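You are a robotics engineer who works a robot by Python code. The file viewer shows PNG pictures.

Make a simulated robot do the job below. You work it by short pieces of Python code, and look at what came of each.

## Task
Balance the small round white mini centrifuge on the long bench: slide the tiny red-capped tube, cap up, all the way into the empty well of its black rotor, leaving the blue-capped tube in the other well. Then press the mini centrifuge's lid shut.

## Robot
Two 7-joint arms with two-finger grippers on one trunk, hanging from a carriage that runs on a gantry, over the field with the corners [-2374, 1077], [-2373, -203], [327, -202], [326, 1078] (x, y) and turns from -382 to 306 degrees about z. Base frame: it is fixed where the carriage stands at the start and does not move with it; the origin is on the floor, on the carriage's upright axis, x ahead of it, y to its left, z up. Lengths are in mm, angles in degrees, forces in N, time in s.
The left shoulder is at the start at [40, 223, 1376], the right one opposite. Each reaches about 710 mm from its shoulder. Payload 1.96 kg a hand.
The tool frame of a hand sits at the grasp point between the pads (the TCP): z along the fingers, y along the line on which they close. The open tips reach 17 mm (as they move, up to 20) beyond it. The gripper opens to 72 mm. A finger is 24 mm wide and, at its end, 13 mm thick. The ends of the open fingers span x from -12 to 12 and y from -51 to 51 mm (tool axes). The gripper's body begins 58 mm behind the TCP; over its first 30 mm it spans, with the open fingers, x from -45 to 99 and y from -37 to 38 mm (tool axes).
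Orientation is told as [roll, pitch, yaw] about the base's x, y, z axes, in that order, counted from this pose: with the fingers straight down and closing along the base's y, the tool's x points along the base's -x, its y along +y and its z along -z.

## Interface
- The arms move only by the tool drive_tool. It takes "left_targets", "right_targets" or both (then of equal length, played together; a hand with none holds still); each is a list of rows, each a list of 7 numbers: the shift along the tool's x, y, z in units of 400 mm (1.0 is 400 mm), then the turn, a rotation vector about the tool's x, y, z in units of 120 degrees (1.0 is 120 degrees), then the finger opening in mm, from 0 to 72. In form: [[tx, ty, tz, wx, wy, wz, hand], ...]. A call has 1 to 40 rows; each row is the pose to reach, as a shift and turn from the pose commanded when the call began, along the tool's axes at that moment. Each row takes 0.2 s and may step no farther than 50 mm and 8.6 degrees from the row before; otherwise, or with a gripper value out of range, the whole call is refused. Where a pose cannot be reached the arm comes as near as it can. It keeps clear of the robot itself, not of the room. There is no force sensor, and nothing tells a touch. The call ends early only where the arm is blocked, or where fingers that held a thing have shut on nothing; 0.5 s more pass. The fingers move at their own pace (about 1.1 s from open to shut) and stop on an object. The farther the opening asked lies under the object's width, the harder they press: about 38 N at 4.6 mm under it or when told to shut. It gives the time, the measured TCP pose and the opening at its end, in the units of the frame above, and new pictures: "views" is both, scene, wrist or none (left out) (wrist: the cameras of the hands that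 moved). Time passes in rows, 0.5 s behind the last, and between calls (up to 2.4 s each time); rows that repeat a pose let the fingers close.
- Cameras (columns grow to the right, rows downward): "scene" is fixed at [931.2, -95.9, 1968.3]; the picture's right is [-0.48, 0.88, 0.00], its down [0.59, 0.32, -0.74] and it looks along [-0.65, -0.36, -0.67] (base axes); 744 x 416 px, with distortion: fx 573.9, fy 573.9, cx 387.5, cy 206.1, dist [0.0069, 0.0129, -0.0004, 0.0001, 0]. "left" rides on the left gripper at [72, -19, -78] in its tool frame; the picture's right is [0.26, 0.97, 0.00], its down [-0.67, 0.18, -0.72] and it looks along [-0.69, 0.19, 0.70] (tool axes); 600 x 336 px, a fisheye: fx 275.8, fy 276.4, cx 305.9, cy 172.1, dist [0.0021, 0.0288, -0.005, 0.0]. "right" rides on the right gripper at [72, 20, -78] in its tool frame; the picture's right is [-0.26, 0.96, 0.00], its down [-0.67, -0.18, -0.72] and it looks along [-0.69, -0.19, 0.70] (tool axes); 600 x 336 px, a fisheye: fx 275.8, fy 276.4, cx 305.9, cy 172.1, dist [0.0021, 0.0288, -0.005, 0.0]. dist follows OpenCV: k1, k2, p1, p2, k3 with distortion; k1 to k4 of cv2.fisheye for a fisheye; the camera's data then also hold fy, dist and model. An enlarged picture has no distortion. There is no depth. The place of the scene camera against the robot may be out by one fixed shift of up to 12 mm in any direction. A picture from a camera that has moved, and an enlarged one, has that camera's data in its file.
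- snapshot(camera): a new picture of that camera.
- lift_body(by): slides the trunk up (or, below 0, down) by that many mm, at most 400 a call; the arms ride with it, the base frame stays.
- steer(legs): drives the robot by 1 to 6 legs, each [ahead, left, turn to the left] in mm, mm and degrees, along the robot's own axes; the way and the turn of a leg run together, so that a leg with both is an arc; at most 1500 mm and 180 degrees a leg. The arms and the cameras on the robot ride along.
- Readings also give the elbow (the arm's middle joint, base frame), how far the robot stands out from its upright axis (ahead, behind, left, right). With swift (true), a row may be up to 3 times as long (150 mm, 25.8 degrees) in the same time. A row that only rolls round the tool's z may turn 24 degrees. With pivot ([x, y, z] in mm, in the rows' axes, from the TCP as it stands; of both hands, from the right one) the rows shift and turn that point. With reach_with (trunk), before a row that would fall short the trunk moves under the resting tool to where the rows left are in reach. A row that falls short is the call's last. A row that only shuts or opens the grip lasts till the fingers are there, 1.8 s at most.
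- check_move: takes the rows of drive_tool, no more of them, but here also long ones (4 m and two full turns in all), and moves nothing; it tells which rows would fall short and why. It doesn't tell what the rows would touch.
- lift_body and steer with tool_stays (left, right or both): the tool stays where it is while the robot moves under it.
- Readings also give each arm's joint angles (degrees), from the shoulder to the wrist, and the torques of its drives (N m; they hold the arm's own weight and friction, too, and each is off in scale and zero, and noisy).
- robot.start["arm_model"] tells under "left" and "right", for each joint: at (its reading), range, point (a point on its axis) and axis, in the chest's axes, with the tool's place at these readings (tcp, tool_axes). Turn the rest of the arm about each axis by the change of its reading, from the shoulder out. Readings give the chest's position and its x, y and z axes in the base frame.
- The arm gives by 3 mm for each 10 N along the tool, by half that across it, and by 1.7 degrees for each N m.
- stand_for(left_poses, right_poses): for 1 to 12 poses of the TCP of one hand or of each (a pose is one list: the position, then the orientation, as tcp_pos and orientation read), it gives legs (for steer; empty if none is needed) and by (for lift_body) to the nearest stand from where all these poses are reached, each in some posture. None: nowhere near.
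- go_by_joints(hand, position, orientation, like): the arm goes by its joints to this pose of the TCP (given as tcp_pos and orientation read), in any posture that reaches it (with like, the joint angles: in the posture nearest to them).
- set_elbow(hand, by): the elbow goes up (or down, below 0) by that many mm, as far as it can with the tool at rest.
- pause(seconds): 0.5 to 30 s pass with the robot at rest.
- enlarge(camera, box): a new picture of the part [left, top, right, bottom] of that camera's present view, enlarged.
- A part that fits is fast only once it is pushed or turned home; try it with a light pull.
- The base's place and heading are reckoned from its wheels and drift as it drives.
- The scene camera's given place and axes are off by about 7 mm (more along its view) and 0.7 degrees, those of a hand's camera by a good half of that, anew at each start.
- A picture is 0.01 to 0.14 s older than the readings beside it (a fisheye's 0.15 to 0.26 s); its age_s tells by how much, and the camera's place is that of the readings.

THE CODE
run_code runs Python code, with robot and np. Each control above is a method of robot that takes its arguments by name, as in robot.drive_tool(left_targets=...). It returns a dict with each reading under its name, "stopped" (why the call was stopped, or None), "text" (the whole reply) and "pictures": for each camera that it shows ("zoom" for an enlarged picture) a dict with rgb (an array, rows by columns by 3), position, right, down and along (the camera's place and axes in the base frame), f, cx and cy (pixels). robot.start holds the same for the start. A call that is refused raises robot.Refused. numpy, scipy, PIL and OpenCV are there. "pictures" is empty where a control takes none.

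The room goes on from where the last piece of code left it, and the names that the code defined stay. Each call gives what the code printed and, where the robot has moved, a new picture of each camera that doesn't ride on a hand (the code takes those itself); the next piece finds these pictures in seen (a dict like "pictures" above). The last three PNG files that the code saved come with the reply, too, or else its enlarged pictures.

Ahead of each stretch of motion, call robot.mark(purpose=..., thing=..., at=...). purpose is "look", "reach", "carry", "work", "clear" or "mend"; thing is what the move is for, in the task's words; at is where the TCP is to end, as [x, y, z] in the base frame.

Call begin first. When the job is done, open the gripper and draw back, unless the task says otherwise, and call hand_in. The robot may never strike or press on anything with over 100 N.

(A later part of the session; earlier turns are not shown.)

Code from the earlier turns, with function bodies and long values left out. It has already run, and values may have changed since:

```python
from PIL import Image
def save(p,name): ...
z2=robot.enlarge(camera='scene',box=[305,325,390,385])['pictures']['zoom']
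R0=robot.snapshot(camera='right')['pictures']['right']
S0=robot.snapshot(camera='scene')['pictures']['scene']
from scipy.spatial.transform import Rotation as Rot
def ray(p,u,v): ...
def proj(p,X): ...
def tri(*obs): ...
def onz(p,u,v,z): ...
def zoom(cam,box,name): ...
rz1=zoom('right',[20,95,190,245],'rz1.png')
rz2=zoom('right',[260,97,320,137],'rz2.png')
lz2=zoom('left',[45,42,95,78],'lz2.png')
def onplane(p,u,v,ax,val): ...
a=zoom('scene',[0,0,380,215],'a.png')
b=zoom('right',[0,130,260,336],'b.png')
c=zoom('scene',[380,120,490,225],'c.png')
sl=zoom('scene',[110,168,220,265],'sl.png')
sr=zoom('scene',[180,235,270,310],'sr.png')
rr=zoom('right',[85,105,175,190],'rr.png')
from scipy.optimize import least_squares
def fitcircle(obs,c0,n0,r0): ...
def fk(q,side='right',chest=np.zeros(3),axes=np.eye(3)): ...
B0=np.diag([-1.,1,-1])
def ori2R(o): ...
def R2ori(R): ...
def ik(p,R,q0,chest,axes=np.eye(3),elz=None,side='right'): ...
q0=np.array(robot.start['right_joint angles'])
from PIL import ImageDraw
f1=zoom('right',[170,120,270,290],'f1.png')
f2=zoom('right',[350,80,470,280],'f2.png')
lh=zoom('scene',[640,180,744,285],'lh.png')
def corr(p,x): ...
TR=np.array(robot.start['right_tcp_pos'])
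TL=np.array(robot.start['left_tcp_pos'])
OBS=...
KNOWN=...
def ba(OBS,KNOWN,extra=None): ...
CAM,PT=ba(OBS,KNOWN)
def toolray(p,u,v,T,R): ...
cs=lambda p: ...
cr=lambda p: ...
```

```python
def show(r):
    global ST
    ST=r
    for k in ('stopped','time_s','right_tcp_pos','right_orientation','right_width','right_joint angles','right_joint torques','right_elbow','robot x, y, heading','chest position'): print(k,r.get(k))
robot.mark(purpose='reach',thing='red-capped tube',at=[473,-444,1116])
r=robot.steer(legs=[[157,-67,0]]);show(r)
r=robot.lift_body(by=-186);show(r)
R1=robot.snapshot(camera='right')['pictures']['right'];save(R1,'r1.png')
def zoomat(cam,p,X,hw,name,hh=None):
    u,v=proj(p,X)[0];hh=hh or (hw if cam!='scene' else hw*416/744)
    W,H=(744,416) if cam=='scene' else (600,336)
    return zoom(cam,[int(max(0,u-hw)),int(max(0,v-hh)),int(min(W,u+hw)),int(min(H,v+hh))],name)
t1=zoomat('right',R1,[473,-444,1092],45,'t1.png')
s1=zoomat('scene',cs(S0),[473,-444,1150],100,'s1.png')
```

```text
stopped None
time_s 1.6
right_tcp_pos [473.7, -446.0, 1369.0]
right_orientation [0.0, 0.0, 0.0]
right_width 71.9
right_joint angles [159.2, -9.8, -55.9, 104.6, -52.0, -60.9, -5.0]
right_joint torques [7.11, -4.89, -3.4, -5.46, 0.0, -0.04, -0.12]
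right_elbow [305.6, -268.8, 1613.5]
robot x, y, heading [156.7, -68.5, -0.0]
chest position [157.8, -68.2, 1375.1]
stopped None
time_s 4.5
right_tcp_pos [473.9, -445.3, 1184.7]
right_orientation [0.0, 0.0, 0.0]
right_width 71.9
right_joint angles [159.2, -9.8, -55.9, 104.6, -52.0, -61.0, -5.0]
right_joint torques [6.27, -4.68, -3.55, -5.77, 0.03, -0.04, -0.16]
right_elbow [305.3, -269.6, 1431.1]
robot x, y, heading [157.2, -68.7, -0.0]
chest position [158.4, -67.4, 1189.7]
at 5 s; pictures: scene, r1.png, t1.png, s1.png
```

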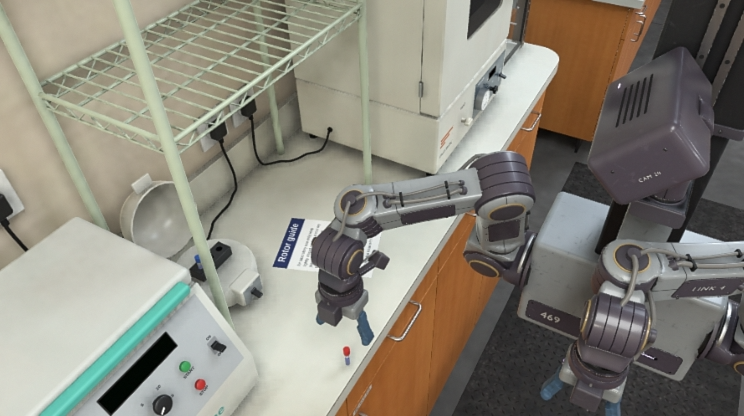

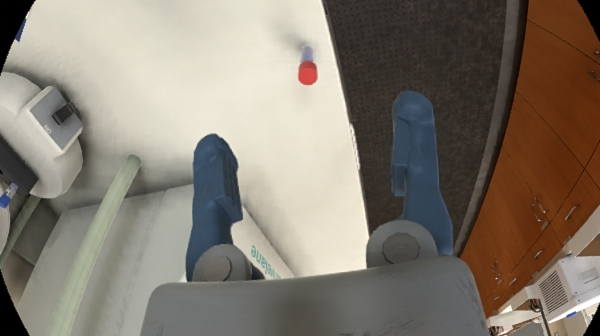

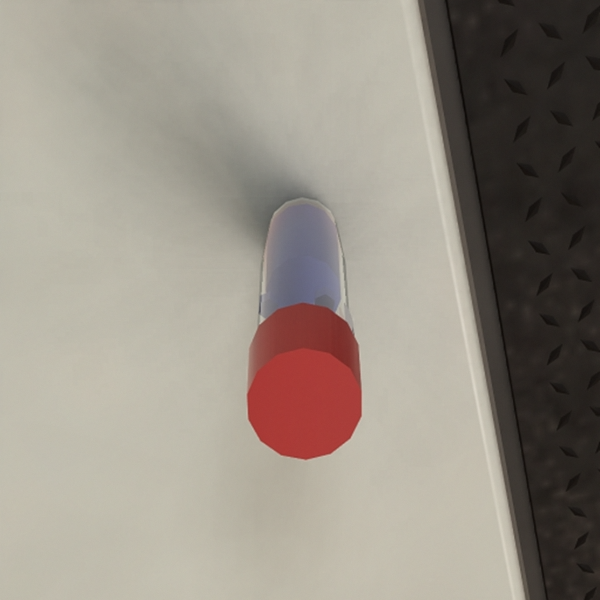

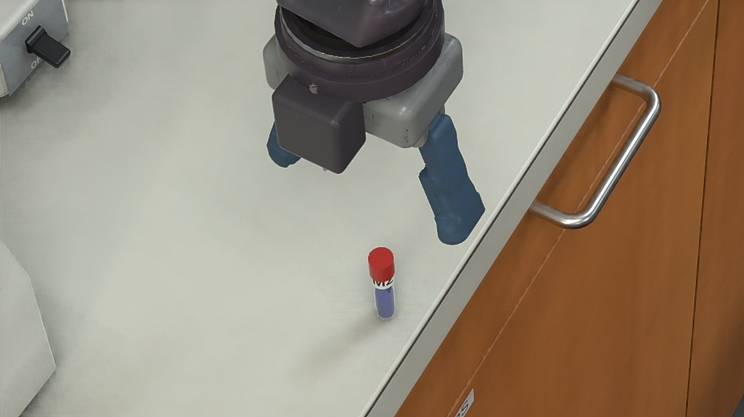

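```python
print(s1['position'],t1['position'],t1['f'])
T1=np.array(ST['right_tcp_pos'])
print(tri((cs(s1),381,257.5),(cr(t1),304.5,403.5)),tri((cr(rz2),304,370),(cr(t1),304.5,403.5)))
for z in (1108,1113,1118): print(z,onz(cr(t1),304.5,403.5,z),np.linalg.norm(onz(cr(t1),247.5,403.5,z)-onz(cr(t1),361.5,403.5,z)),onz(cr(t1),303,198,z-45),onz(cr(t1),303,303,z-12))
OBS['cap'].append(('r',t1,304.5,403.5))
KNOWN.append(('s',s1,457,222,T1+B0@[0,43,11],2))
CAM,PT=ba(OBS,KNOWN)
print('post foot',onz(cr(R1),135,161,1067))
```

```text
[ 931.2  -95.9 1968.3] [ 401.3 -425.8 1263.6] 1538.7
(array([ 472.4, -443.3, 1113. ]), [0.3, 0.3]) (array([ 469.9, -442.6, 1118. ]), [0.2, 0.2])
1108 [ 474.7 -443.6 1108. ] 12.007081243999266 [ 469.9 -442.3 1063. ] [ 469.2 -442.3 1096. ]
1113 [ 472.3 -443.  1113. ] 11.69144986731758 [ 468.2 -441.9 1068. ] [ 467.2 -441.8 1101. ]
1118 [ 470.  -442.4 1118. ] 11.279184367674791 [ 466.5 -441.4 1073. ] [ 465.1 -441.3 1106. ]
cost 5.8
s [-6.42 -2.88  5.11 -0.15 -0.32  0.27]
r [-0.2   1.35 -0.31  0.14  0.17 -0.09]
l [-1.14 -0.79 -1.9   0.18 -0.33  0.03]
cap [ 472.8 -444.1 1113.3] [1.6 1.6 2.7]
bot [ 473.  -444.3 1067.5] [1.7 1.8 3.1]
well [ 411.1 -776.9 1139.5] [2.2 3.7 3.6]
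blue [ 463.2 -776.7 1166.5] [2.2 3.5 3.4]
tabL [ 418.5 -903.5 1289.3] [2.5 4.3 3.2]
paper [ 351.5 -704.  1065.9] [2.3 3.5 4.1]
rc1 [ 396.1 -791.4 1139.6] [2.3 3.8 3.7]
rc2 [ 397.1 -759.5 1141.2] [2.2 3.5 3.6]
post foot [ 529.4 -658.2 1067. ]
at 5 s; pictures: none, as the robot has not moved
```

```python
from scipy.spatial.transform import Slerp
def cur(): return np.array(ST['right_tcp_pos'],float),ori2R(ST['right_orientation'])
def rows_from(poses,p0=None,R0_=None):
    if p0 is None: p0,R0_=cur()
    return [list(map(float,list(R0_.T@(np.array(p)-p0)/400)+list(np.degrees(Rot.from_matrix(R0_.T@R).as_rotvec())/120)+[w])) for p,R,w in poses]
def line(p0,Ra,p1,Rb,n,w,ease=True):
    sl_=Slerp([0,1],Rot.from_matrix([Ra,Rb]));out=[]
    for i in range(1,n+1):
        s=i/n
        if ease: s=0.5*s+0.5*(3*s*s-2*s**3)
        out.append((np.array(p0)+(np.array(p1)-np.array(p0))*s,sl_(min(s,1)).as_matrix(),w))
    return out
p,R=cur()
r=robot.drive_tool(right_targets=rows_from(line(p,R,[472.8,-444.1,1114],B0,5,34)),views='wrist');show(r)
R2=robot.snapshot(camera='right')['pictures']['right'];save(R2,'r2.png')
t2=zoomat('right',R2,[473,-444,1100],70,'t2.png')
s2=zoomat('scene',cs(S0),[473,-444,1110],62,'s2.png')
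```

```text
stopped None
time_s 6.1
right_tcp_pos [472.3, -444.3, 1112.5]
right_orientation [0.0, 0.0, 0.0]
right_width 34.1
right_joint angles [150.3, -11.5, -56.2, 113.8, -47.6, -46.6, -12.3]
right_joint torques [7.28, -3.81, -3.94, -5.26, 0.02, -0.01, -0.08]
right_elbow [340.9, -257.2, 1408.9]
robot x, y, heading [157.2, -68.7, -0.0]
chest position [158.4, -67.4, 1189.7]
at 6 s; pictures: scene, r2.png, t2.png, s2.png
```

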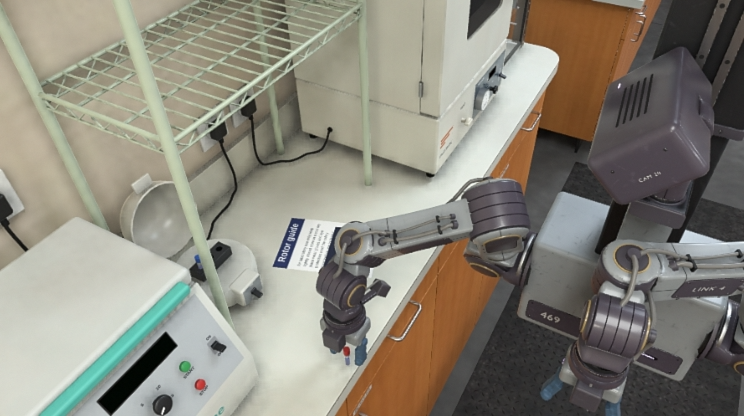

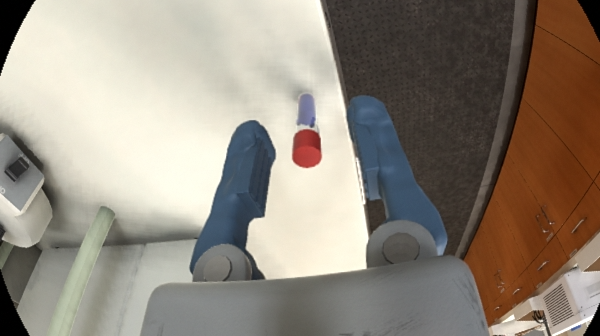

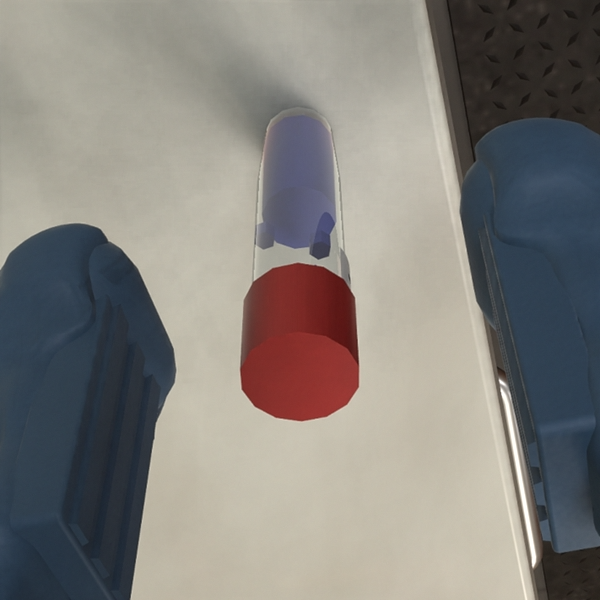

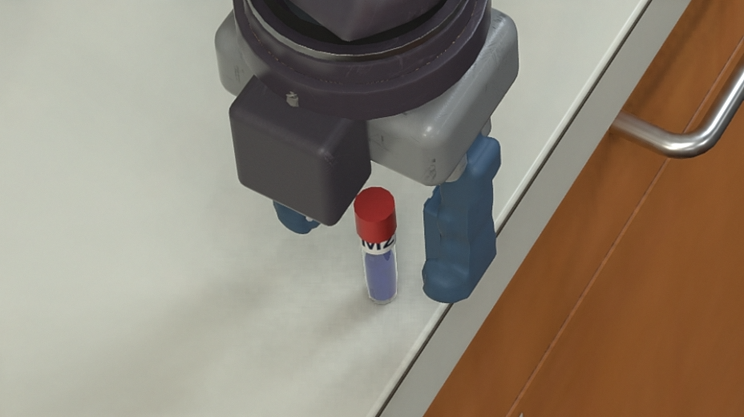

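```python
T2,Rr=cur()
print(t2['position'],T2+B0@[72,20,-78], R0['position']-TR, t1['position']-T1)
X=tri((cs(s2),374,204),(cr(t2),300,376));print(X,B0.T@(X[0]-T2))
print(tri((cr(t1),304.5,403.5),(cr(t2),300,376)))
for z in (1110,1113,1116): print(z,onz(cr(t2),300,376,z),np.linalg.norm(onz(cr(t2),240.5,376,z)-onz(cr(t2),359.5,376,z)))
for nm,u,v in [('L tip inner near',113,277),('L pad top near',66,520),('R pad top near',537,441),('R pad top far',545,555),('R low near',483,225)]:
    o,d=toolray(cr(t2),u,v,T2,B0);print(nm,[(o+d*(x-o[0])/d[0]).round(1) for x in(-10,10)])
```

```text
[ 401.  -425.  1191.4] [ 400.3 -424.3 1190.5] [-71.6  18.8  78.8] [-72.6  19.5  78.9]
(array([ 472.4, -444.1, 1112.4]), [0.3, 0.3]) [-0.1  0.2  0.1]
(array([ 473.9, -444.2, 1110.6]), [0.0, 0.0])
1110 [ 474.4 -444.4 1110. ] 12.033287165193023
1113 [ 471.7 -443.7 1113. ] 11.621101496846153
1116 [ 469.1 -443.  1116. ] 11.182575731914326
L tip inner near [array([-10. , -27.8,  38.4]), array([ 10. , -16.2,   9. ])]
L pad top near [array([-10. , -28. ,  -3.9]), array([ 10. , -16.4, -22.8])]
R pad top near [array([-10. ,  21.7,  -4.7]), array([ 10. ,  21. , -23.4])]
R pad top far [array([-10. ,  20.3, -18.6]), array([ 10. ,  20. , -33.8])]
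R low near [array([-10. ,  20.8,  32. ]), array([10. , 20.4,  4.2])]
at 6 s; pictures: none, as the robot has not moved
```

```python
def camray_tool(p,u,v):
    # ray in the tool frame from the nominal mount (+ fitted correction)
    q=dict(p);q['position']=np.array([72,20,-78.]);q['right']=B0@np.array(R0['right']);q['down']=B0@np.array(R0['down']);q['along']=B0@np.array(R0['along'])
    return ray(cr(q),u,v)
def atx(p,u,v,x): 
    o,d=camray_tool(p,u,v);return (o+d*(x-o[0])/d[0]).round(1)
def aty(p,u,v,y): 
    o,d=camray_tool(p,u,v);return (o+d*(y-o[1])/d[1]).round(1)
print('open L',atx(f1,350,255,7.4),atx(f1,401,322,-7.4),'R',atx(f2,217,262,7.4),atx(f2,219,326,-7.4))
print('34 L',atx(t2,70,522,7.4),'R',atx(t2,528,441,7.4),atx(t2,538,545,-7.4))
for uv in [(113,277),(175,375),(105,243),(135,265),(165,330),(150,378)]: print(uv,aty(t2,*uv,-17))
print('cap',atx(t2,300,376,0),atx(t2,300,264,5.9))
f3=zoom('right',[225,112,285,172],'f3.png')
Image.fromarray(np.clip(f3['rgb'].astype(float)*2.2,0,255).astype(np.uint8)).save('f3.png')
f4=zoom('scene',[325,335,375,372],'f4.png')
```

```text
open L [  7.4 -26.4 -19.1] [ -7.4 -27.2 -18. ] R [  7.4  30.1 -19.3] [ -7.4  30.2 -17.4]
34 L [  7.4 -17.2 -19.4] R [  7.4  21.  -19.5] [ -7.4  20.4 -18.2]
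(113, 277) [  8.3 -17.   12.9]
(175, 375) [ -9.9 -17.   17.1]
(105, 243) [ 11.2 -17.   15. ]
(135, 265) [  4.1 -17.   20.4]
(165, 330) [ -5.7 -17.   20.5]
(150, 378) [ -3.5 -17.    9.8]
cap [0.  0.9 1.4] [ 5.9  2.4 11.5]
at 6 s; pictures: f3.png, f4.png
```

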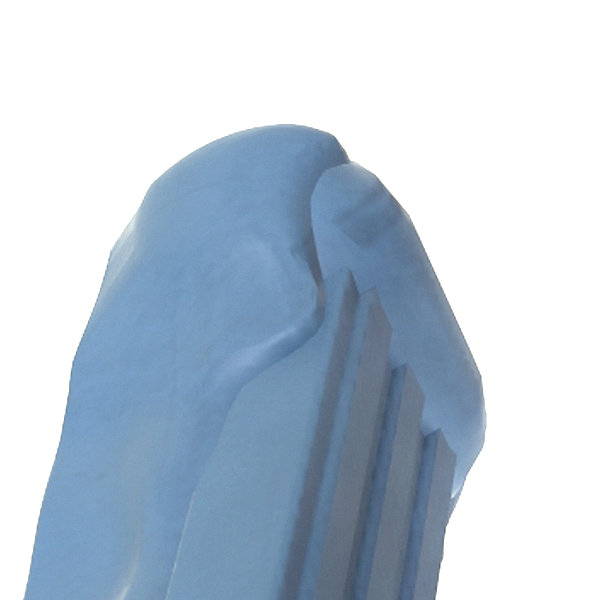

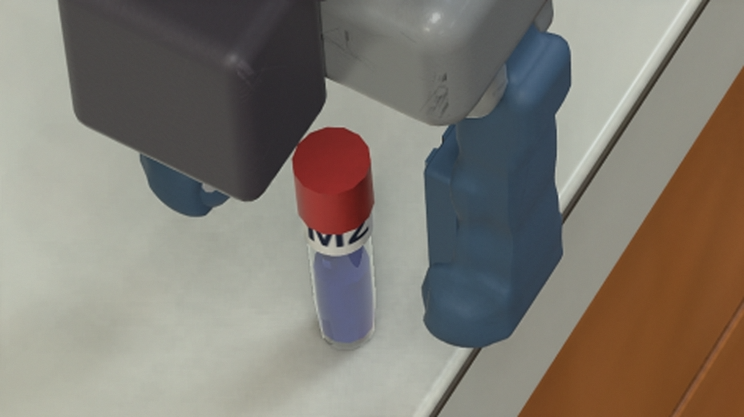

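```python
p,R=cur()
g=p+[0,-0.7,7]
robot.mark(purpose='reach',thing='red-capped tube',at=list(g))
r=robot.drive_tool(right_targets=rows_from([(p+[0,-0.5,5],R,28),(g,R,22),(g,R,8)]));show(r)
R3=robot.snapshot(camera='right')['pictures']['right']
t3=zoom('right',[237,67,377,207],'t3.png')
s3=zoom('scene',[315,330,385,372],'s3.png')
```

```text
stopped None
time_s 7.8
right_tcp_pos [474.2, -444.5, 1120.3]
right_orientation [0.0, 0.0, 0.0]
right_width 12.0
right_joint angles [151.2, -11.4, -56.3, 113.0, -47.9, -47.9, -11.8]
right_joint torques [7.72, -3.94, -3.9, -5.59, -0.06, -0.06, -0.12]
right_elbow [335.2, -264.5, 1411.9]
robot x, y, heading [157.2, -68.7, -0.0]
chest position [158.4, -67.4, 1189.7]
at 8 s; pictures: scene, t3.png, s3.png
```

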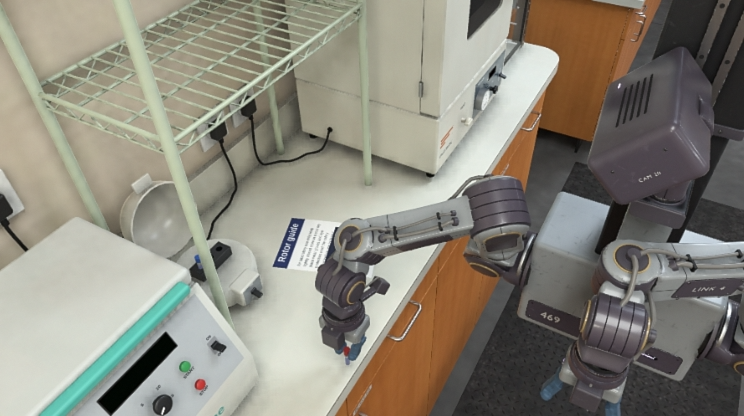

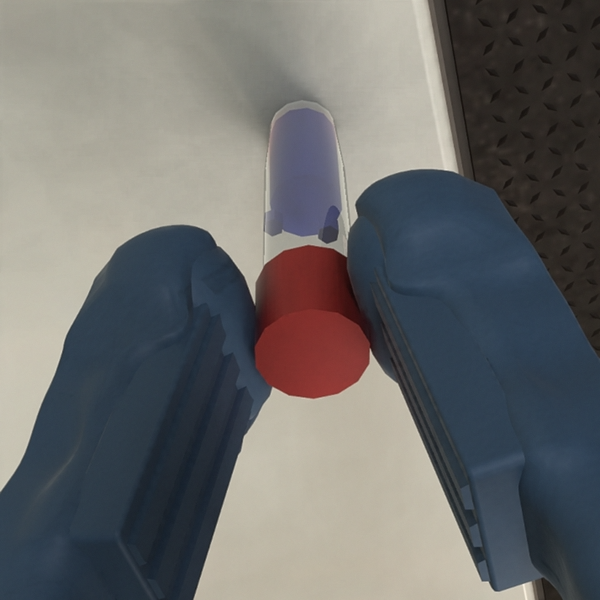

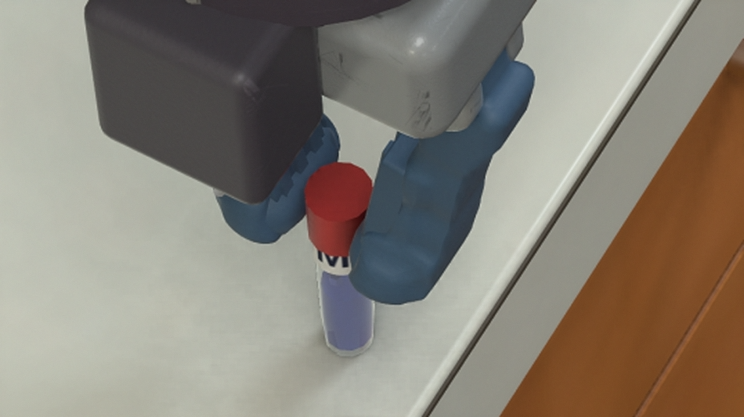

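```python
GRIP_T=cur()[0]; t3g=t3; s3g=s3
qn=np.array(ST['right_joint angles'])
def Rd(d,xh):
    d=np.array(d,float);d/=np.linalg.norm(d);x=np.array(xh,float);x-=d*(x@d);x/=np.linalg.norm(x);return np.array([x,np.cross(d,x),d]).T
for bx,hd in [(157,0),(210,0),(190,-10),(230,-15)]:
    ch=np.array([bx,-199,1190.]);ax=Rot.from_euler('z',hd,degrees=True).as_matrix().T
    print('base',bx,hd)
    qq=qn
    for tg,R in [((411,-777,1203),B0),((430,-915,1295),Rd([.5,-.5,-.707],[-1,0.4,-.9])),((430,-915,1295),Rd([.35,-.6,-.72],[-1,0.1,-.5])),((437,-750,1260),Rd([.35,-.5,-.8],[-1,0.1,-.5])),((437,-760,1195),B0),((437,-688,1155),B0)]:
        q,e=ik(np.array(tg),R,qq,ch,ax);qq=q
        t,_,P,A=fk(q,'right',ch,ax)
        print('  ',tg,q.round(0),round(e,1),'el',P[3].round(0),'j5',P[4].round(0),'j6',P[5].round(0))
```

```text
base 157 0
   (411, -777, 1203) [161.  24. -68.  71. -44. -76. -27.] 0.0 el [ 282. -552. 1401.] j5 [ 351. -746. 1392.] j6 [ 411. -777. 1376.]
   (430, -915, 1295) [170.  32. -72.  57. -30. -44. -18.] 0.0 el [ 241. -582. 1392.] j5 [ 294. -779. 1418.] j6 [ 343. -828. 1417.]
   (430, -915, 1295) [160.  26. -78.  59. -32. -41. -28.] 0.0 el [ 277. -562. 1397.] j5 [ 323. -760. 1427.] j6 [ 369. -811. 1419.]
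   (437, -750, 1260) [162.  -7. -76. 104. -33. -33. -27.] 0.0 el [ 285. -417. 1437.] j5 [ 332. -617. 1422.] j6 [ 377. -664. 1398.]
   (437, -760, 1195) [159.  22. -62.  74. -34. -75. -31.] 0.0 el [ 291. -541. 1404.] j5 [ 379. -726. 1386.] j6 [ 437. -760. 1368.]
   (437, -688, 1155) [158.   7. -61.  99. -33. -60. -31.] 0.0 el [ 304. -478. 1423.] j5 [ 385. -657. 1362.] j6 [ 437. -688. 1328.]
base 210 0
   (411, -777, 1203) [163.  20. -80.  79. -49. -72. -33.] 0.0 el [ 324. -538. 1413.] j5 [ 356. -741. 1397.] j6 [ 411. -777. 1376.]
   (430, -915, 1295) [170.  32. -91.  57. -52. -38.  -7.] 0.0 el [ 286. -582. 1394.] j5 [ 290. -786. 1426.] j6 [ 343. -828. 1417.]
   (430, -915, 1295) [159.  26. -97.  61. -53. -32. -20.] 0.0 el [ 328. -562. 1397.] j5 [ 323. -764. 1439.] j6 [ 369. -811. 1419.]
   (437, -750, 1260) [ 151.   -7. -101.  108.  -59.  -27.  -27.] 0.0 el [ 373. -416. 1421.] j5 [ 334. -618. 1428.] j6 [ 377. -664. 1398.]
   (437, -760, 1195) [157.  19. -80.  79. -60. -68. -22.] 0.0 el [ 346. -533. 1407.] j5 [ 377. -736. 1394.] j6 [ 437. -760. 1368.]
   (437, -688, 1155) [149.   2. -83. 105. -58. -54. -30.] 0.0 el [ 385. -458. 1412.] j5 [ 389. -660. 1369.] j6 [ 437. -688. 1328.]
base 190 -10
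   (411, -777, 1203) [156.  20. -57.  70. -45. -76. -25.] 0.0 el [ 278. -555. 1400.] j5 [ 350. -748. 1392.] j6 [ 411. -777. 1376.]
   (430, -915, 1295) [163.  29. -61.  58. -30. -44. -17.] 0.0 el [ 239. -583. 1394.] j5 [ 294. -780. 1419.] j6 [ 343. -828. 1417.]
   (430, -915, 1295) [155.  22. -68.  60. -32. -41. -28.] 0.0 el [ 274. -563. 1397.] j5 [ 323. -760. 1428.] j6 [ 369. -811. 1419.]
   (437, -750, 1260) [163. -10. -65. 104. -33. -33. -26.] 0.0 el [ 280. -419. 1436.] j5 [ 331. -618. 1422.] j6 [ 377. -664. 1398.]
   (437, -760, 1195) [156.  18. -51.  74. -34. -75. -30.] 0.0 el [ 287. -543. 1403.] j5 [ 379. -727. 1386.] j6 [ 437. -760. 1368.]
   (437, -688, 1155) [157.   3. -51.  98. -33. -61. -30.] 0.0 el [ 298. -481. 1422.] j5 [ 385. -658. 1362.] j6 [ 437. -688. 1328.]
base 230 -15
   (411, -777, 1203) [156.  17. -57.  73. -48. -74. -26.] 0.0 el [ 294. -550. 1405.] j5 [ 351. -747. 1395.] j6 [ 411. -777. 1376.]
   (430, -915, 1295) [163.  27. -59.  60. -33. -43. -17.] 0.0 el [ 250. -580. 1397.] j5 [ 294. -780. 1420.] j6 [ 343. -828. 1417.]
   (430, -915, 1295) [156.  19. -66.  62. -34. -39. -28.] 0.0 el [ 287. -559. 1402.] j5 [ 324. -760. 1429.] j6 [ 369. -811. 1419.]
   (437, -750, 1260) [164. -13. -65. 107. -36. -32. -28.] 0.0 el [ 298. -414. 1437.] j5 [ 332. -617. 1422.] j6 [ 377. -664. 1398.]
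   (437, -760, 1195) [156.  14. -51.  78. -37. -73. -31.] 0.0 el [ 302. -537. 1409.] j5 [ 380. -726. 1388.] j6 [ 437. -760. 1368.]
   (437, -688, 1155) [158.  -1. -51. 102. -36. -59. -32.] 0.0 el [ 318. -472. 1425.] j5 [ 386. -657. 1364.] j6 [ 437. -688. 1328.]
at 8 s; pictures: none, as the robot has not moved
```

```python
robot.mark(purpose='carry',thing='red-capped tube',at=[411,-777,1173])
p,R=cur()
poses=[(p+[0,0,8],R,8),(p+[-2,0,28],R,8),(p+[-12,0,55],R,8),(p+[-26,0,78],R,8),(p+[-36,0,90],R,8)]
r=robot.drive_tool(right_targets=rows_from(poses));show(r)
t4=zoom('right',[237,67,377,207],'t4.png')
if r['stopped'] is None and r['right_width']>9.5:
    r=robot.steer(legs=[[37,-128,-8]]);show(r)
    R4=robot.snapshot(camera='right')['pictures']['right'];save(R4,'r4.png')
    u4=zoomat('right',R4,[437,-800,1160],100,'u4.png')
```

```text
stopped None
time_s 9.4
right_tcp_pos [436.4, -443.8, 1209.9]
right_orientation [0.0, -0.1, 0.0]
right_width 12.0
right_joint angles [165.4, -12.9, -60.0, 108.9, -52.6, -65.8, -8.8]
right_joint torques [5.64, -3.63, -3.13, -6.03, -0.11, -0.18, -0.1]
right_elbow [277.3, -253.4, 1434.7]
robot x, y, heading [157.2, -68.7, -0.0]
chest position [158.4, -67.4, 1189.7]
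stopped None
time_s 10.9
right_tcp_pos [408.1, -608.4, 1210.3]
right_orientation [0.0, 0.0, -8.1]
right_width 12.0
right_joint angles [165.4, -12.9, -60.0, 108.9, -52.6, -65.8, -8.8]
right_joint torques [5.76, -3.63, -2.95, -6.21, -0.11, -0.13, -0.12]
right_elbow [275.1, -398.4, 1438.2]
robot x, y, heading [187.0, -192.6, -8.0]
chest position [185.2, -194.7, 1190.3]
at 11 s; pictures: scene, t4.png, r4.png, u4.png
```

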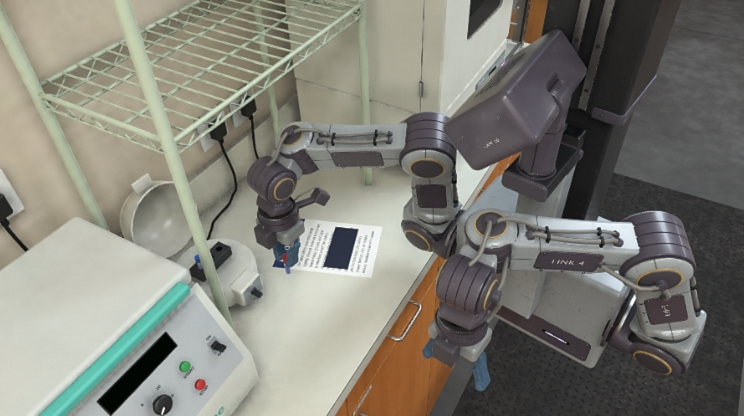

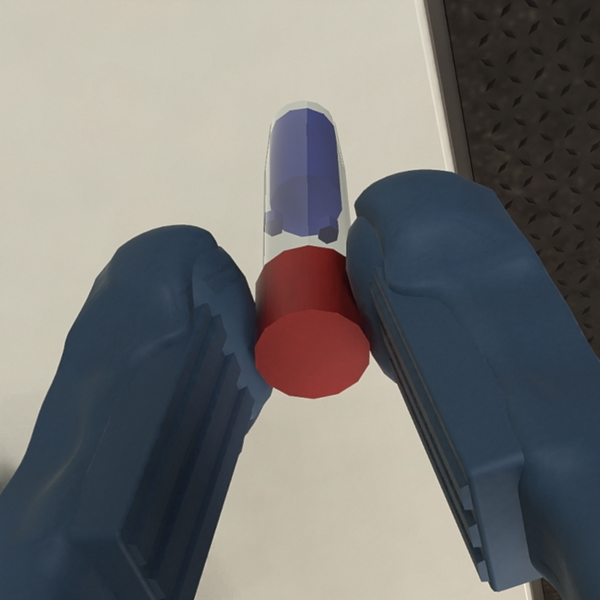

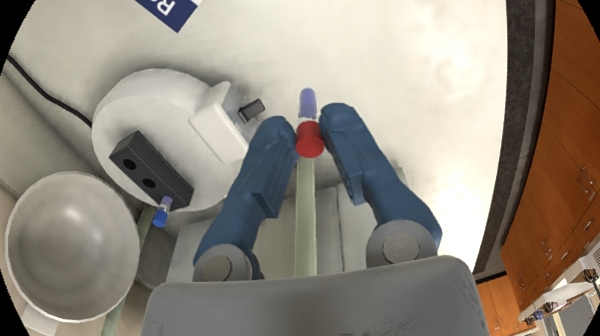

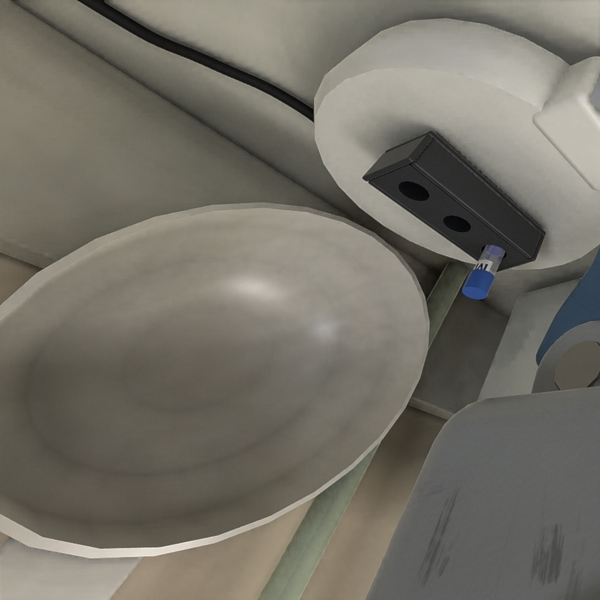

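```python
T4,R4r=cur()
print(seen['scene']['position'])
print('well',tri((cs(sr),338,77),(cr(u4),413.5,190.5)),'blue',tri((cs(sr),219,121),(cr(u4),476,293)))
u4b=zoom('right',[100,122,204,232],'u4b.png')
s4=zoomat('scene',cs(S0),T4+[0,0,-25],55,'s4.png')
print(proj(cs(s4),[T4+[-1,0,-7.5],T4+[-1,0,-53.5]]))
ch=np.array(ST['chest position']);ax=np.array(ST['chest axes']);qq=np.array(ST['right_joint angles'])
print(fk(qq,'right',ch,ax)[0])
for y in (-608,-650,-700,-740,-777):
    q,e=ik(np.array([411,y,1204]),R4r,qq,ch,ax);qq=q
    t,_,P,A=fk(q,'right',ch,ax)
    print(y,q.round(0),round(e,1),'el',P[3].round(0),'j5',P[4].round(0),'j6',P[5].round(0))
```

```text
[ 931.2  -95.9 1968.3]
well (array([ 411.9, -775.8, 1140.4]), [0.2, 0.2]) blue (array([ 464.4, -774.9, 1168.1]), [0.4, 0.4])
[[367.21770192 163.64831853]
 [388.67013885 277.38902025]]
[ 408.11693652 -607.83626188 1211.21018434]
-608 [164. -13. -60. 110. -52. -64.  -9.] 0.0 el [ 281. -398. 1436.] j5 [ 351. -589. 1407.] j6 [ 411. -608. 1377.]
-650 [161.  -5. -62. 102. -51. -65. -13.] 0.0 el [ 288. -434. 1434.] j5 [ 352. -628. 1406.] j6 [ 411. -650. 1377.]
-700 [159.   5. -63.  91. -50. -68. -15.] 0.0 el [ 290. -480. 1427.] j5 [ 352. -675. 1403.] j6 [ 411. -700. 1377.]
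-740 [158.  13. -62.  80. -48. -72. -16.] 0.0 el [ 286. -519. 1415.] j5 [ 351. -713. 1399.] j6 [ 411. -740. 1377.]
-777 [157.  22. -60.  69. -45. -77. -17.] 0.0 el [ 279. -555. 1398.] j5 [ 350. -748. 1393.] j6 [ 411. -777. 1377.]
at 11 s; pictures: u4b.png, s4.png
```

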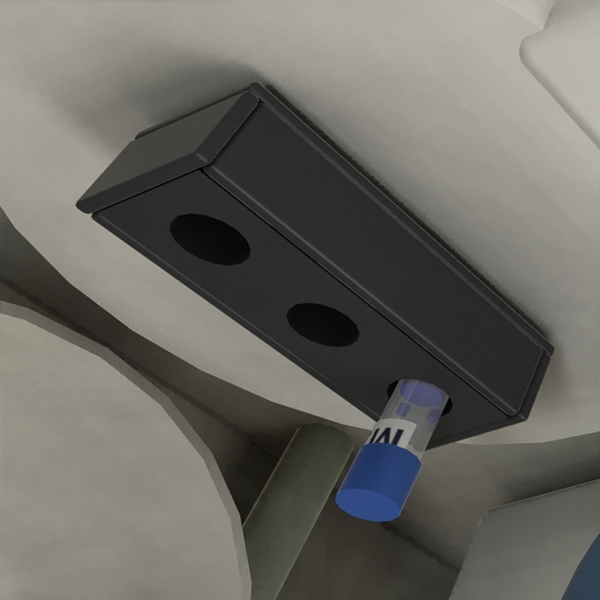

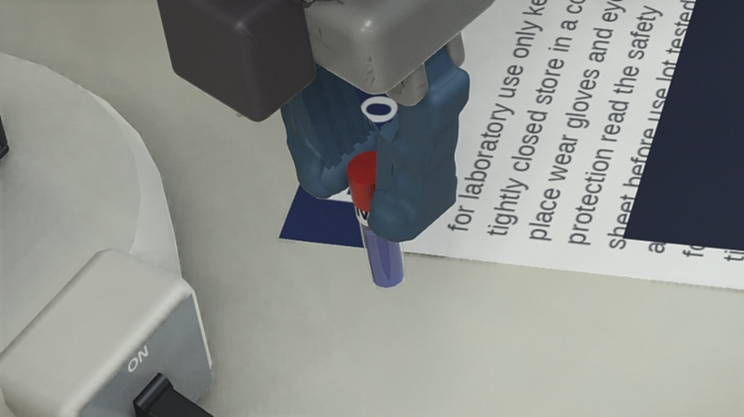

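```python
p,R=cur()
r=robot.drive_tool(right_targets=rows_from(line(p,R,[412.5,-775.8,1200],R,8,8)));show(r)
t5=zoom('right',[267,45,347,125],'t5.png')
s5=zoom('scene',[185,222,255,262],'s5.png')
R5=robot.snapshot(camera='right')['pictures']['right'];save(R5,'r5.png')
```

```text
stopped None
time_s 13.1
right_tcp_pos [411.9, -776.5, 1200.5]
right_orientation [0.0, 0.0, -8.1]
right_width 12.0
right_joint angles [156.4, 21.6, -59.8, 70.0, -45.8, -75.8, -16.7]
right_joint torques [6.37, -9.89, -2.03, -6.65, 0.03, -0.04, -0.13]
right_elbow [279.6, -550.7, 1396.4]
robot x, y, heading [187.1, -193.1, -8.1]
chest position [185.3, -194.9, 1190.3]
at 13 s; pictures: scene, t5.png, s5.png, r5.png
```

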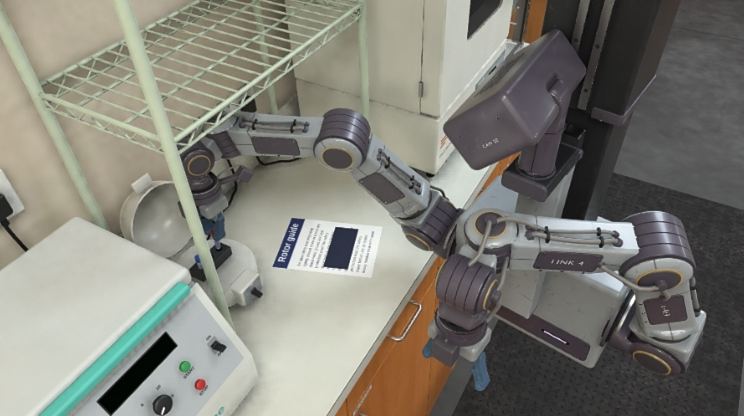

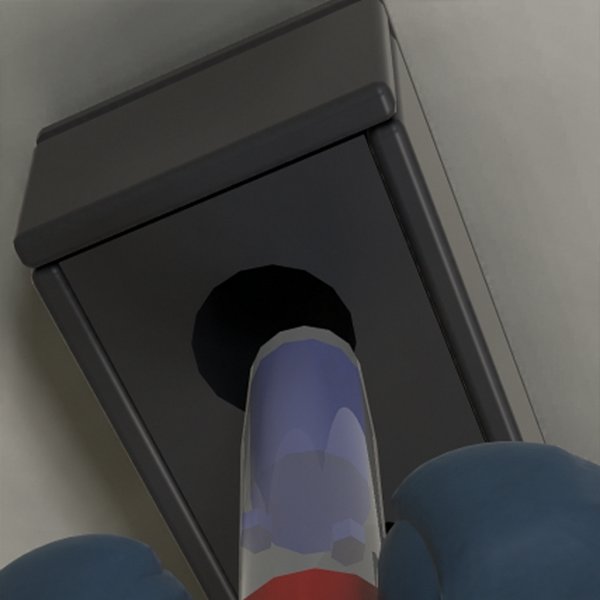

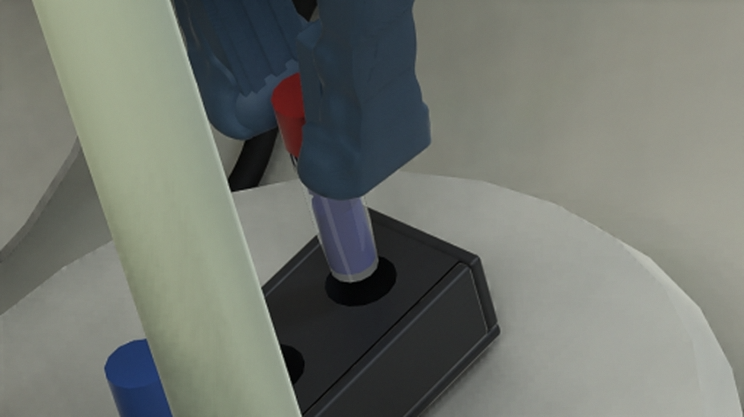

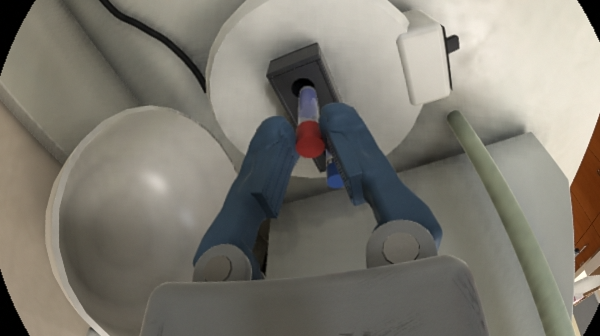

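```python
W=tri((cs(s5),361,281),(cr(t5),274,341));print('well',W)
Bt=tri((cs(s5),354,266),(cr(t5),305,375));print('bottom',Bt)
pts=np.array([ (lambda o,d:o+d*(W[0][2]-o[2])/d[2])(*ray(cr(t5),u,v)) for u,v in [(192,343),(197,315),(210,290),(240,272),(272,265),(305,272),(335,290),(351,315),(356,345),(200,372),(220,398),(245,411)]])[:,:2]
f=least_squares(lambda x:np.linalg.norm(pts-x[:2],axis=1)-x[2],[411,-776,6]);print(f.x)
def plane(p,a_,b_):
    o,d1=ray(p,*a_);_,d2=ray(p,*b_);n=np.cross(d1,d2);n/=np.linalg.norm(n);return n,n@o
t5b=zoom('right',[237,67,377,207],'t5b.png')
o,d1=ray(cr(t5),305,375);_,d2=ray(cr(t5b),312.5,354);n1=np.cross(d1,d2);n1/=np.linalg.norm(n1);k1=n1@o
n2,k2=plane(cs(s5),(354,266),(336,202))
for z in (1120,1140,1147,1193): print(z,np.linalg.solve([n1,n2,[0,0,1]],[k1,k2,z]).round(1))
print(n1,n2)
def overlay(p,circles,name,k=2):
    im=Image.fromarray(np.clip(p['rgb']*1.5,0,255).astype(np.uint8));im=im.resize((im.width*k,im.height*k),Image.LANCZOS);d=ImageDraw.Draw(im)
    for cc,rad,col in circles:
        th=np.linspace(0,2*np.pi,40);Q=(proj(p,np.array(cc)+rad*np.stack([np.cos(th),np.sin(th),0*th],1))+.5)*k
        d.line([tuple(x) for x in Q],fill=col)
    im.save(name)
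b0=Bt[0]
circ=[(b0,3.9,'yellow'),(b0+[0,0,15],5.15,'yellow'),(b0+[0,0,36],5.9,'lime'),(b0+[0,0,46],5.9,'lime'),(W[0],6.2,'cyan')]
overlay(cs(s5),circ,'o1.png');overlay(cr(t5b),circ,'o2.png')
```

```text
well (array([ 412.8, -776.7, 1141.4]), [1.6, 1.6])
bottom (array([ 414. , -775. , 1147.3]), [0.9, 0.9])
[ 413.90988231 -778.2273121     6.72638258]
1120 [ 412.9 -775.6 1120. ]
1140 [ 412.9 -775.3 1140. ]
1147 [ 412.9 -775.1 1147. ]
1193 [ 412.8 -774.3 1193. ]
[-0.35158836 -0.93601683  0.01606619] [-0.78505257  0.61930733 -0.01228375]
at 13 s; pictures: t5b.png, o1.png, o2.png
```

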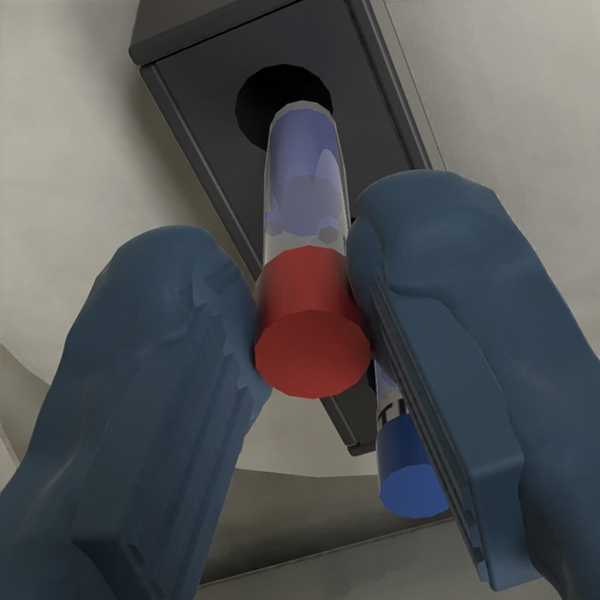

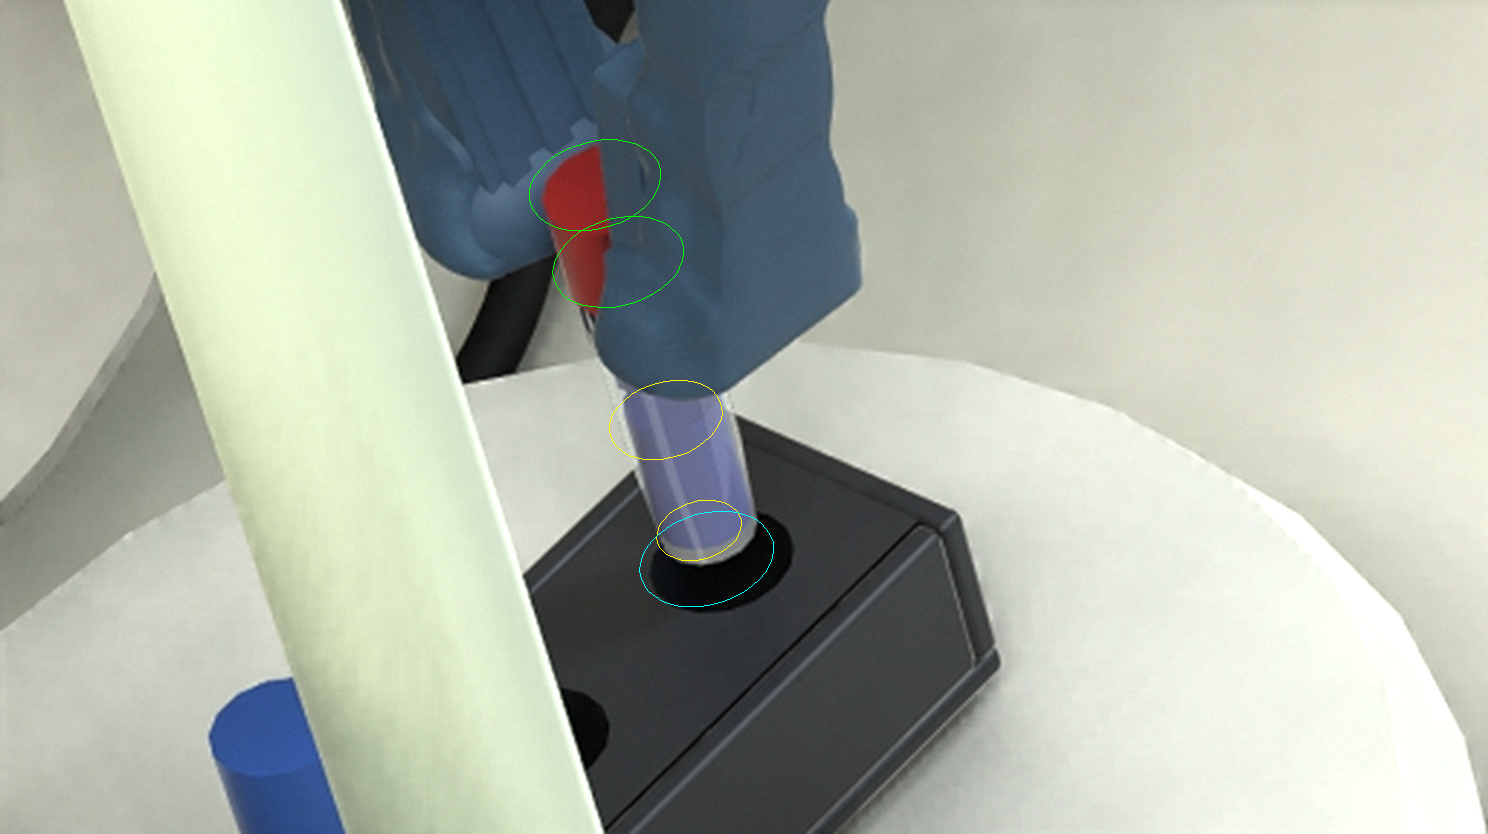

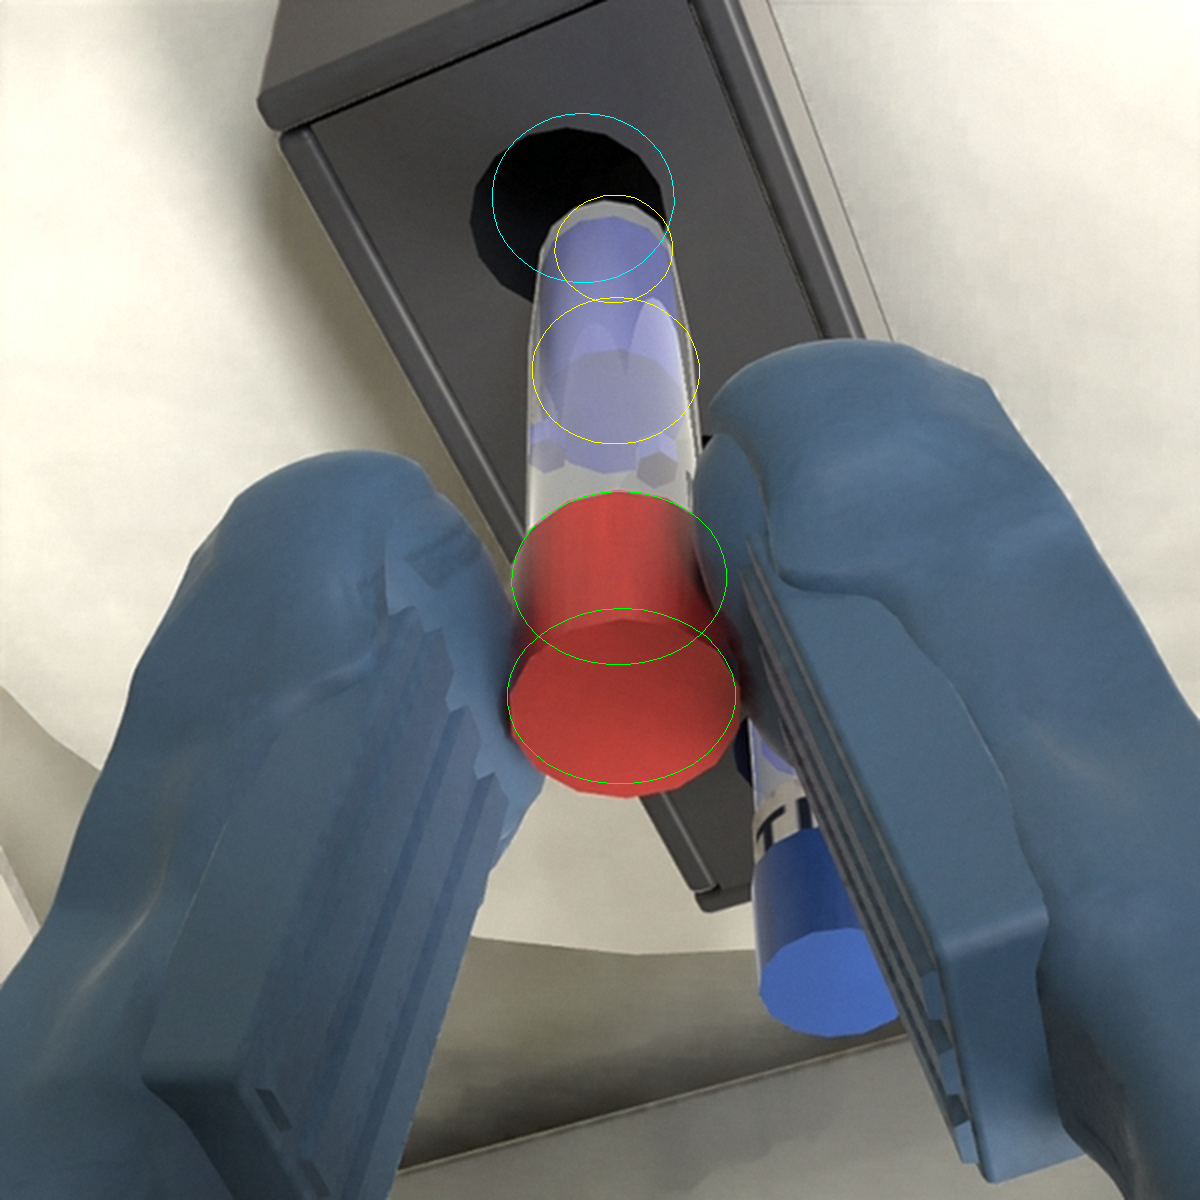

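```python
def P3(p,u,v,z):
    o,d=ray(p,u,v);return o+d*(z-o[2])/d[2]
def vplane(p,u,v):
    o,d=ray(p,u,v);n=np.cross(d,[0,0,1]);n/=np.linalg.norm(n);return n,n@o
na,ka=vplane(cr(t5),305,375);ea=na@P3(cr(t5),274,341,1141)-ka
nb,kb=plane(cr(t5b),(303,128),(312.5,354));eb=nb@P3(cr(t5b),284,108,1141)-kb
nc,kc=vplane(cs(s5),354,266);ec=nc@P3(cs(s5),361,281,1141)-kc
print(na,ea,nb,eb,nc,ec)
print(np.linalg.solve([na[:2],nc[:2]],[ea,ec]),np.linalg.solve([nb[:2],nc[:2]],[eb,ec]))
for h in (4,5,6,7): print(h,P3(cr(t5),274,341,1141)-P3(cr(t5),305,375,1141+h),P3(cs(s5),361,281,1141)-P3(cs(s5),354,266,1141+h))
lidv=zoom('right',[30,90,250,336],'lidv.png')
```

```text
[-0.37840603 -0.92563971  0.        ] 2.5147235826777887 [-0.35278805 -0.93558335  0.01497978] 2.490297842164864 [-0.7924358   0.60995532  0.        ] 0.432342282922491
[-2.00562114 -1.89683354] [-2.01078148 -1.9035377 ]
4 [-1.76527162 -1.99508959 -4.        ] [-0.14194959  0.52439307 -4.        ]
5 [-1.2480069  -2.20654993 -5.        ] [-0.77081891 -0.29261523 -5.        ]
6 [-0.73074218 -2.41801028 -6.        ] [-1.39968823 -1.10962353 -6.        ]
7 [-0.21347746 -2.62947062 -7.        ] [-2.02855755 -1.92663183 -7.        ]
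at 13 s; pictures: lidv.png
```

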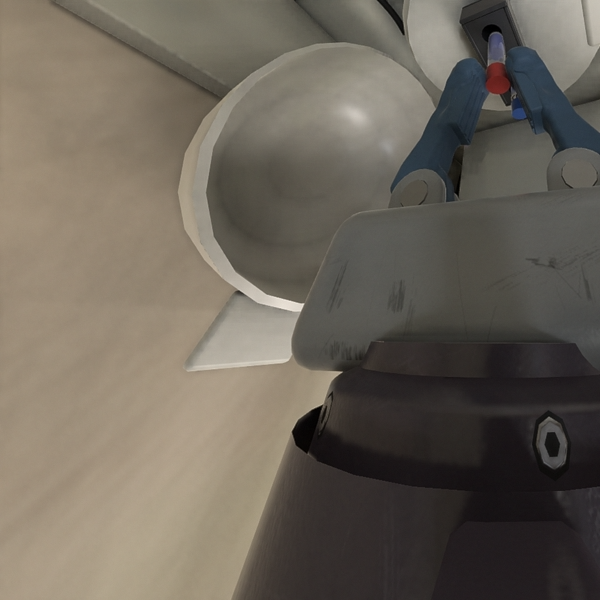

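```python
p,R=cur()
r=robot.drive_tool(right_targets=rows_from([(p+[-1.3,-1.6,-2],R,8),(p+[-1.6,-2.0,-4.5],R,8)]));show(r)
t6=zoom('right',[267,45,347,125],'t6.png')
s6=zoom('scene',[185,222,255,262],'s6.png')
```

```text
stopped None
time_s 14.0
right_tcp_pos [410.5, -778.8, 1194.9]
right_orientation [0.0, 0.0, -8.1]
right_width 12.0
right_joint angles [155.9, 21.8, -60.4, 70.2, -45.9, -74.8, -17.2]
right_joint torques [6.17, -11.02, -1.49, -6.17, -0.09, 0.01, -0.15]
right_elbow [285.2, -552.9, 1396.5]
robot x, y, heading [187.1, -193.1, -8.1]
chest position [185.3, -195.0, 1190.3]
at 14 s; pictures: scene, t6.png, s6.png
```

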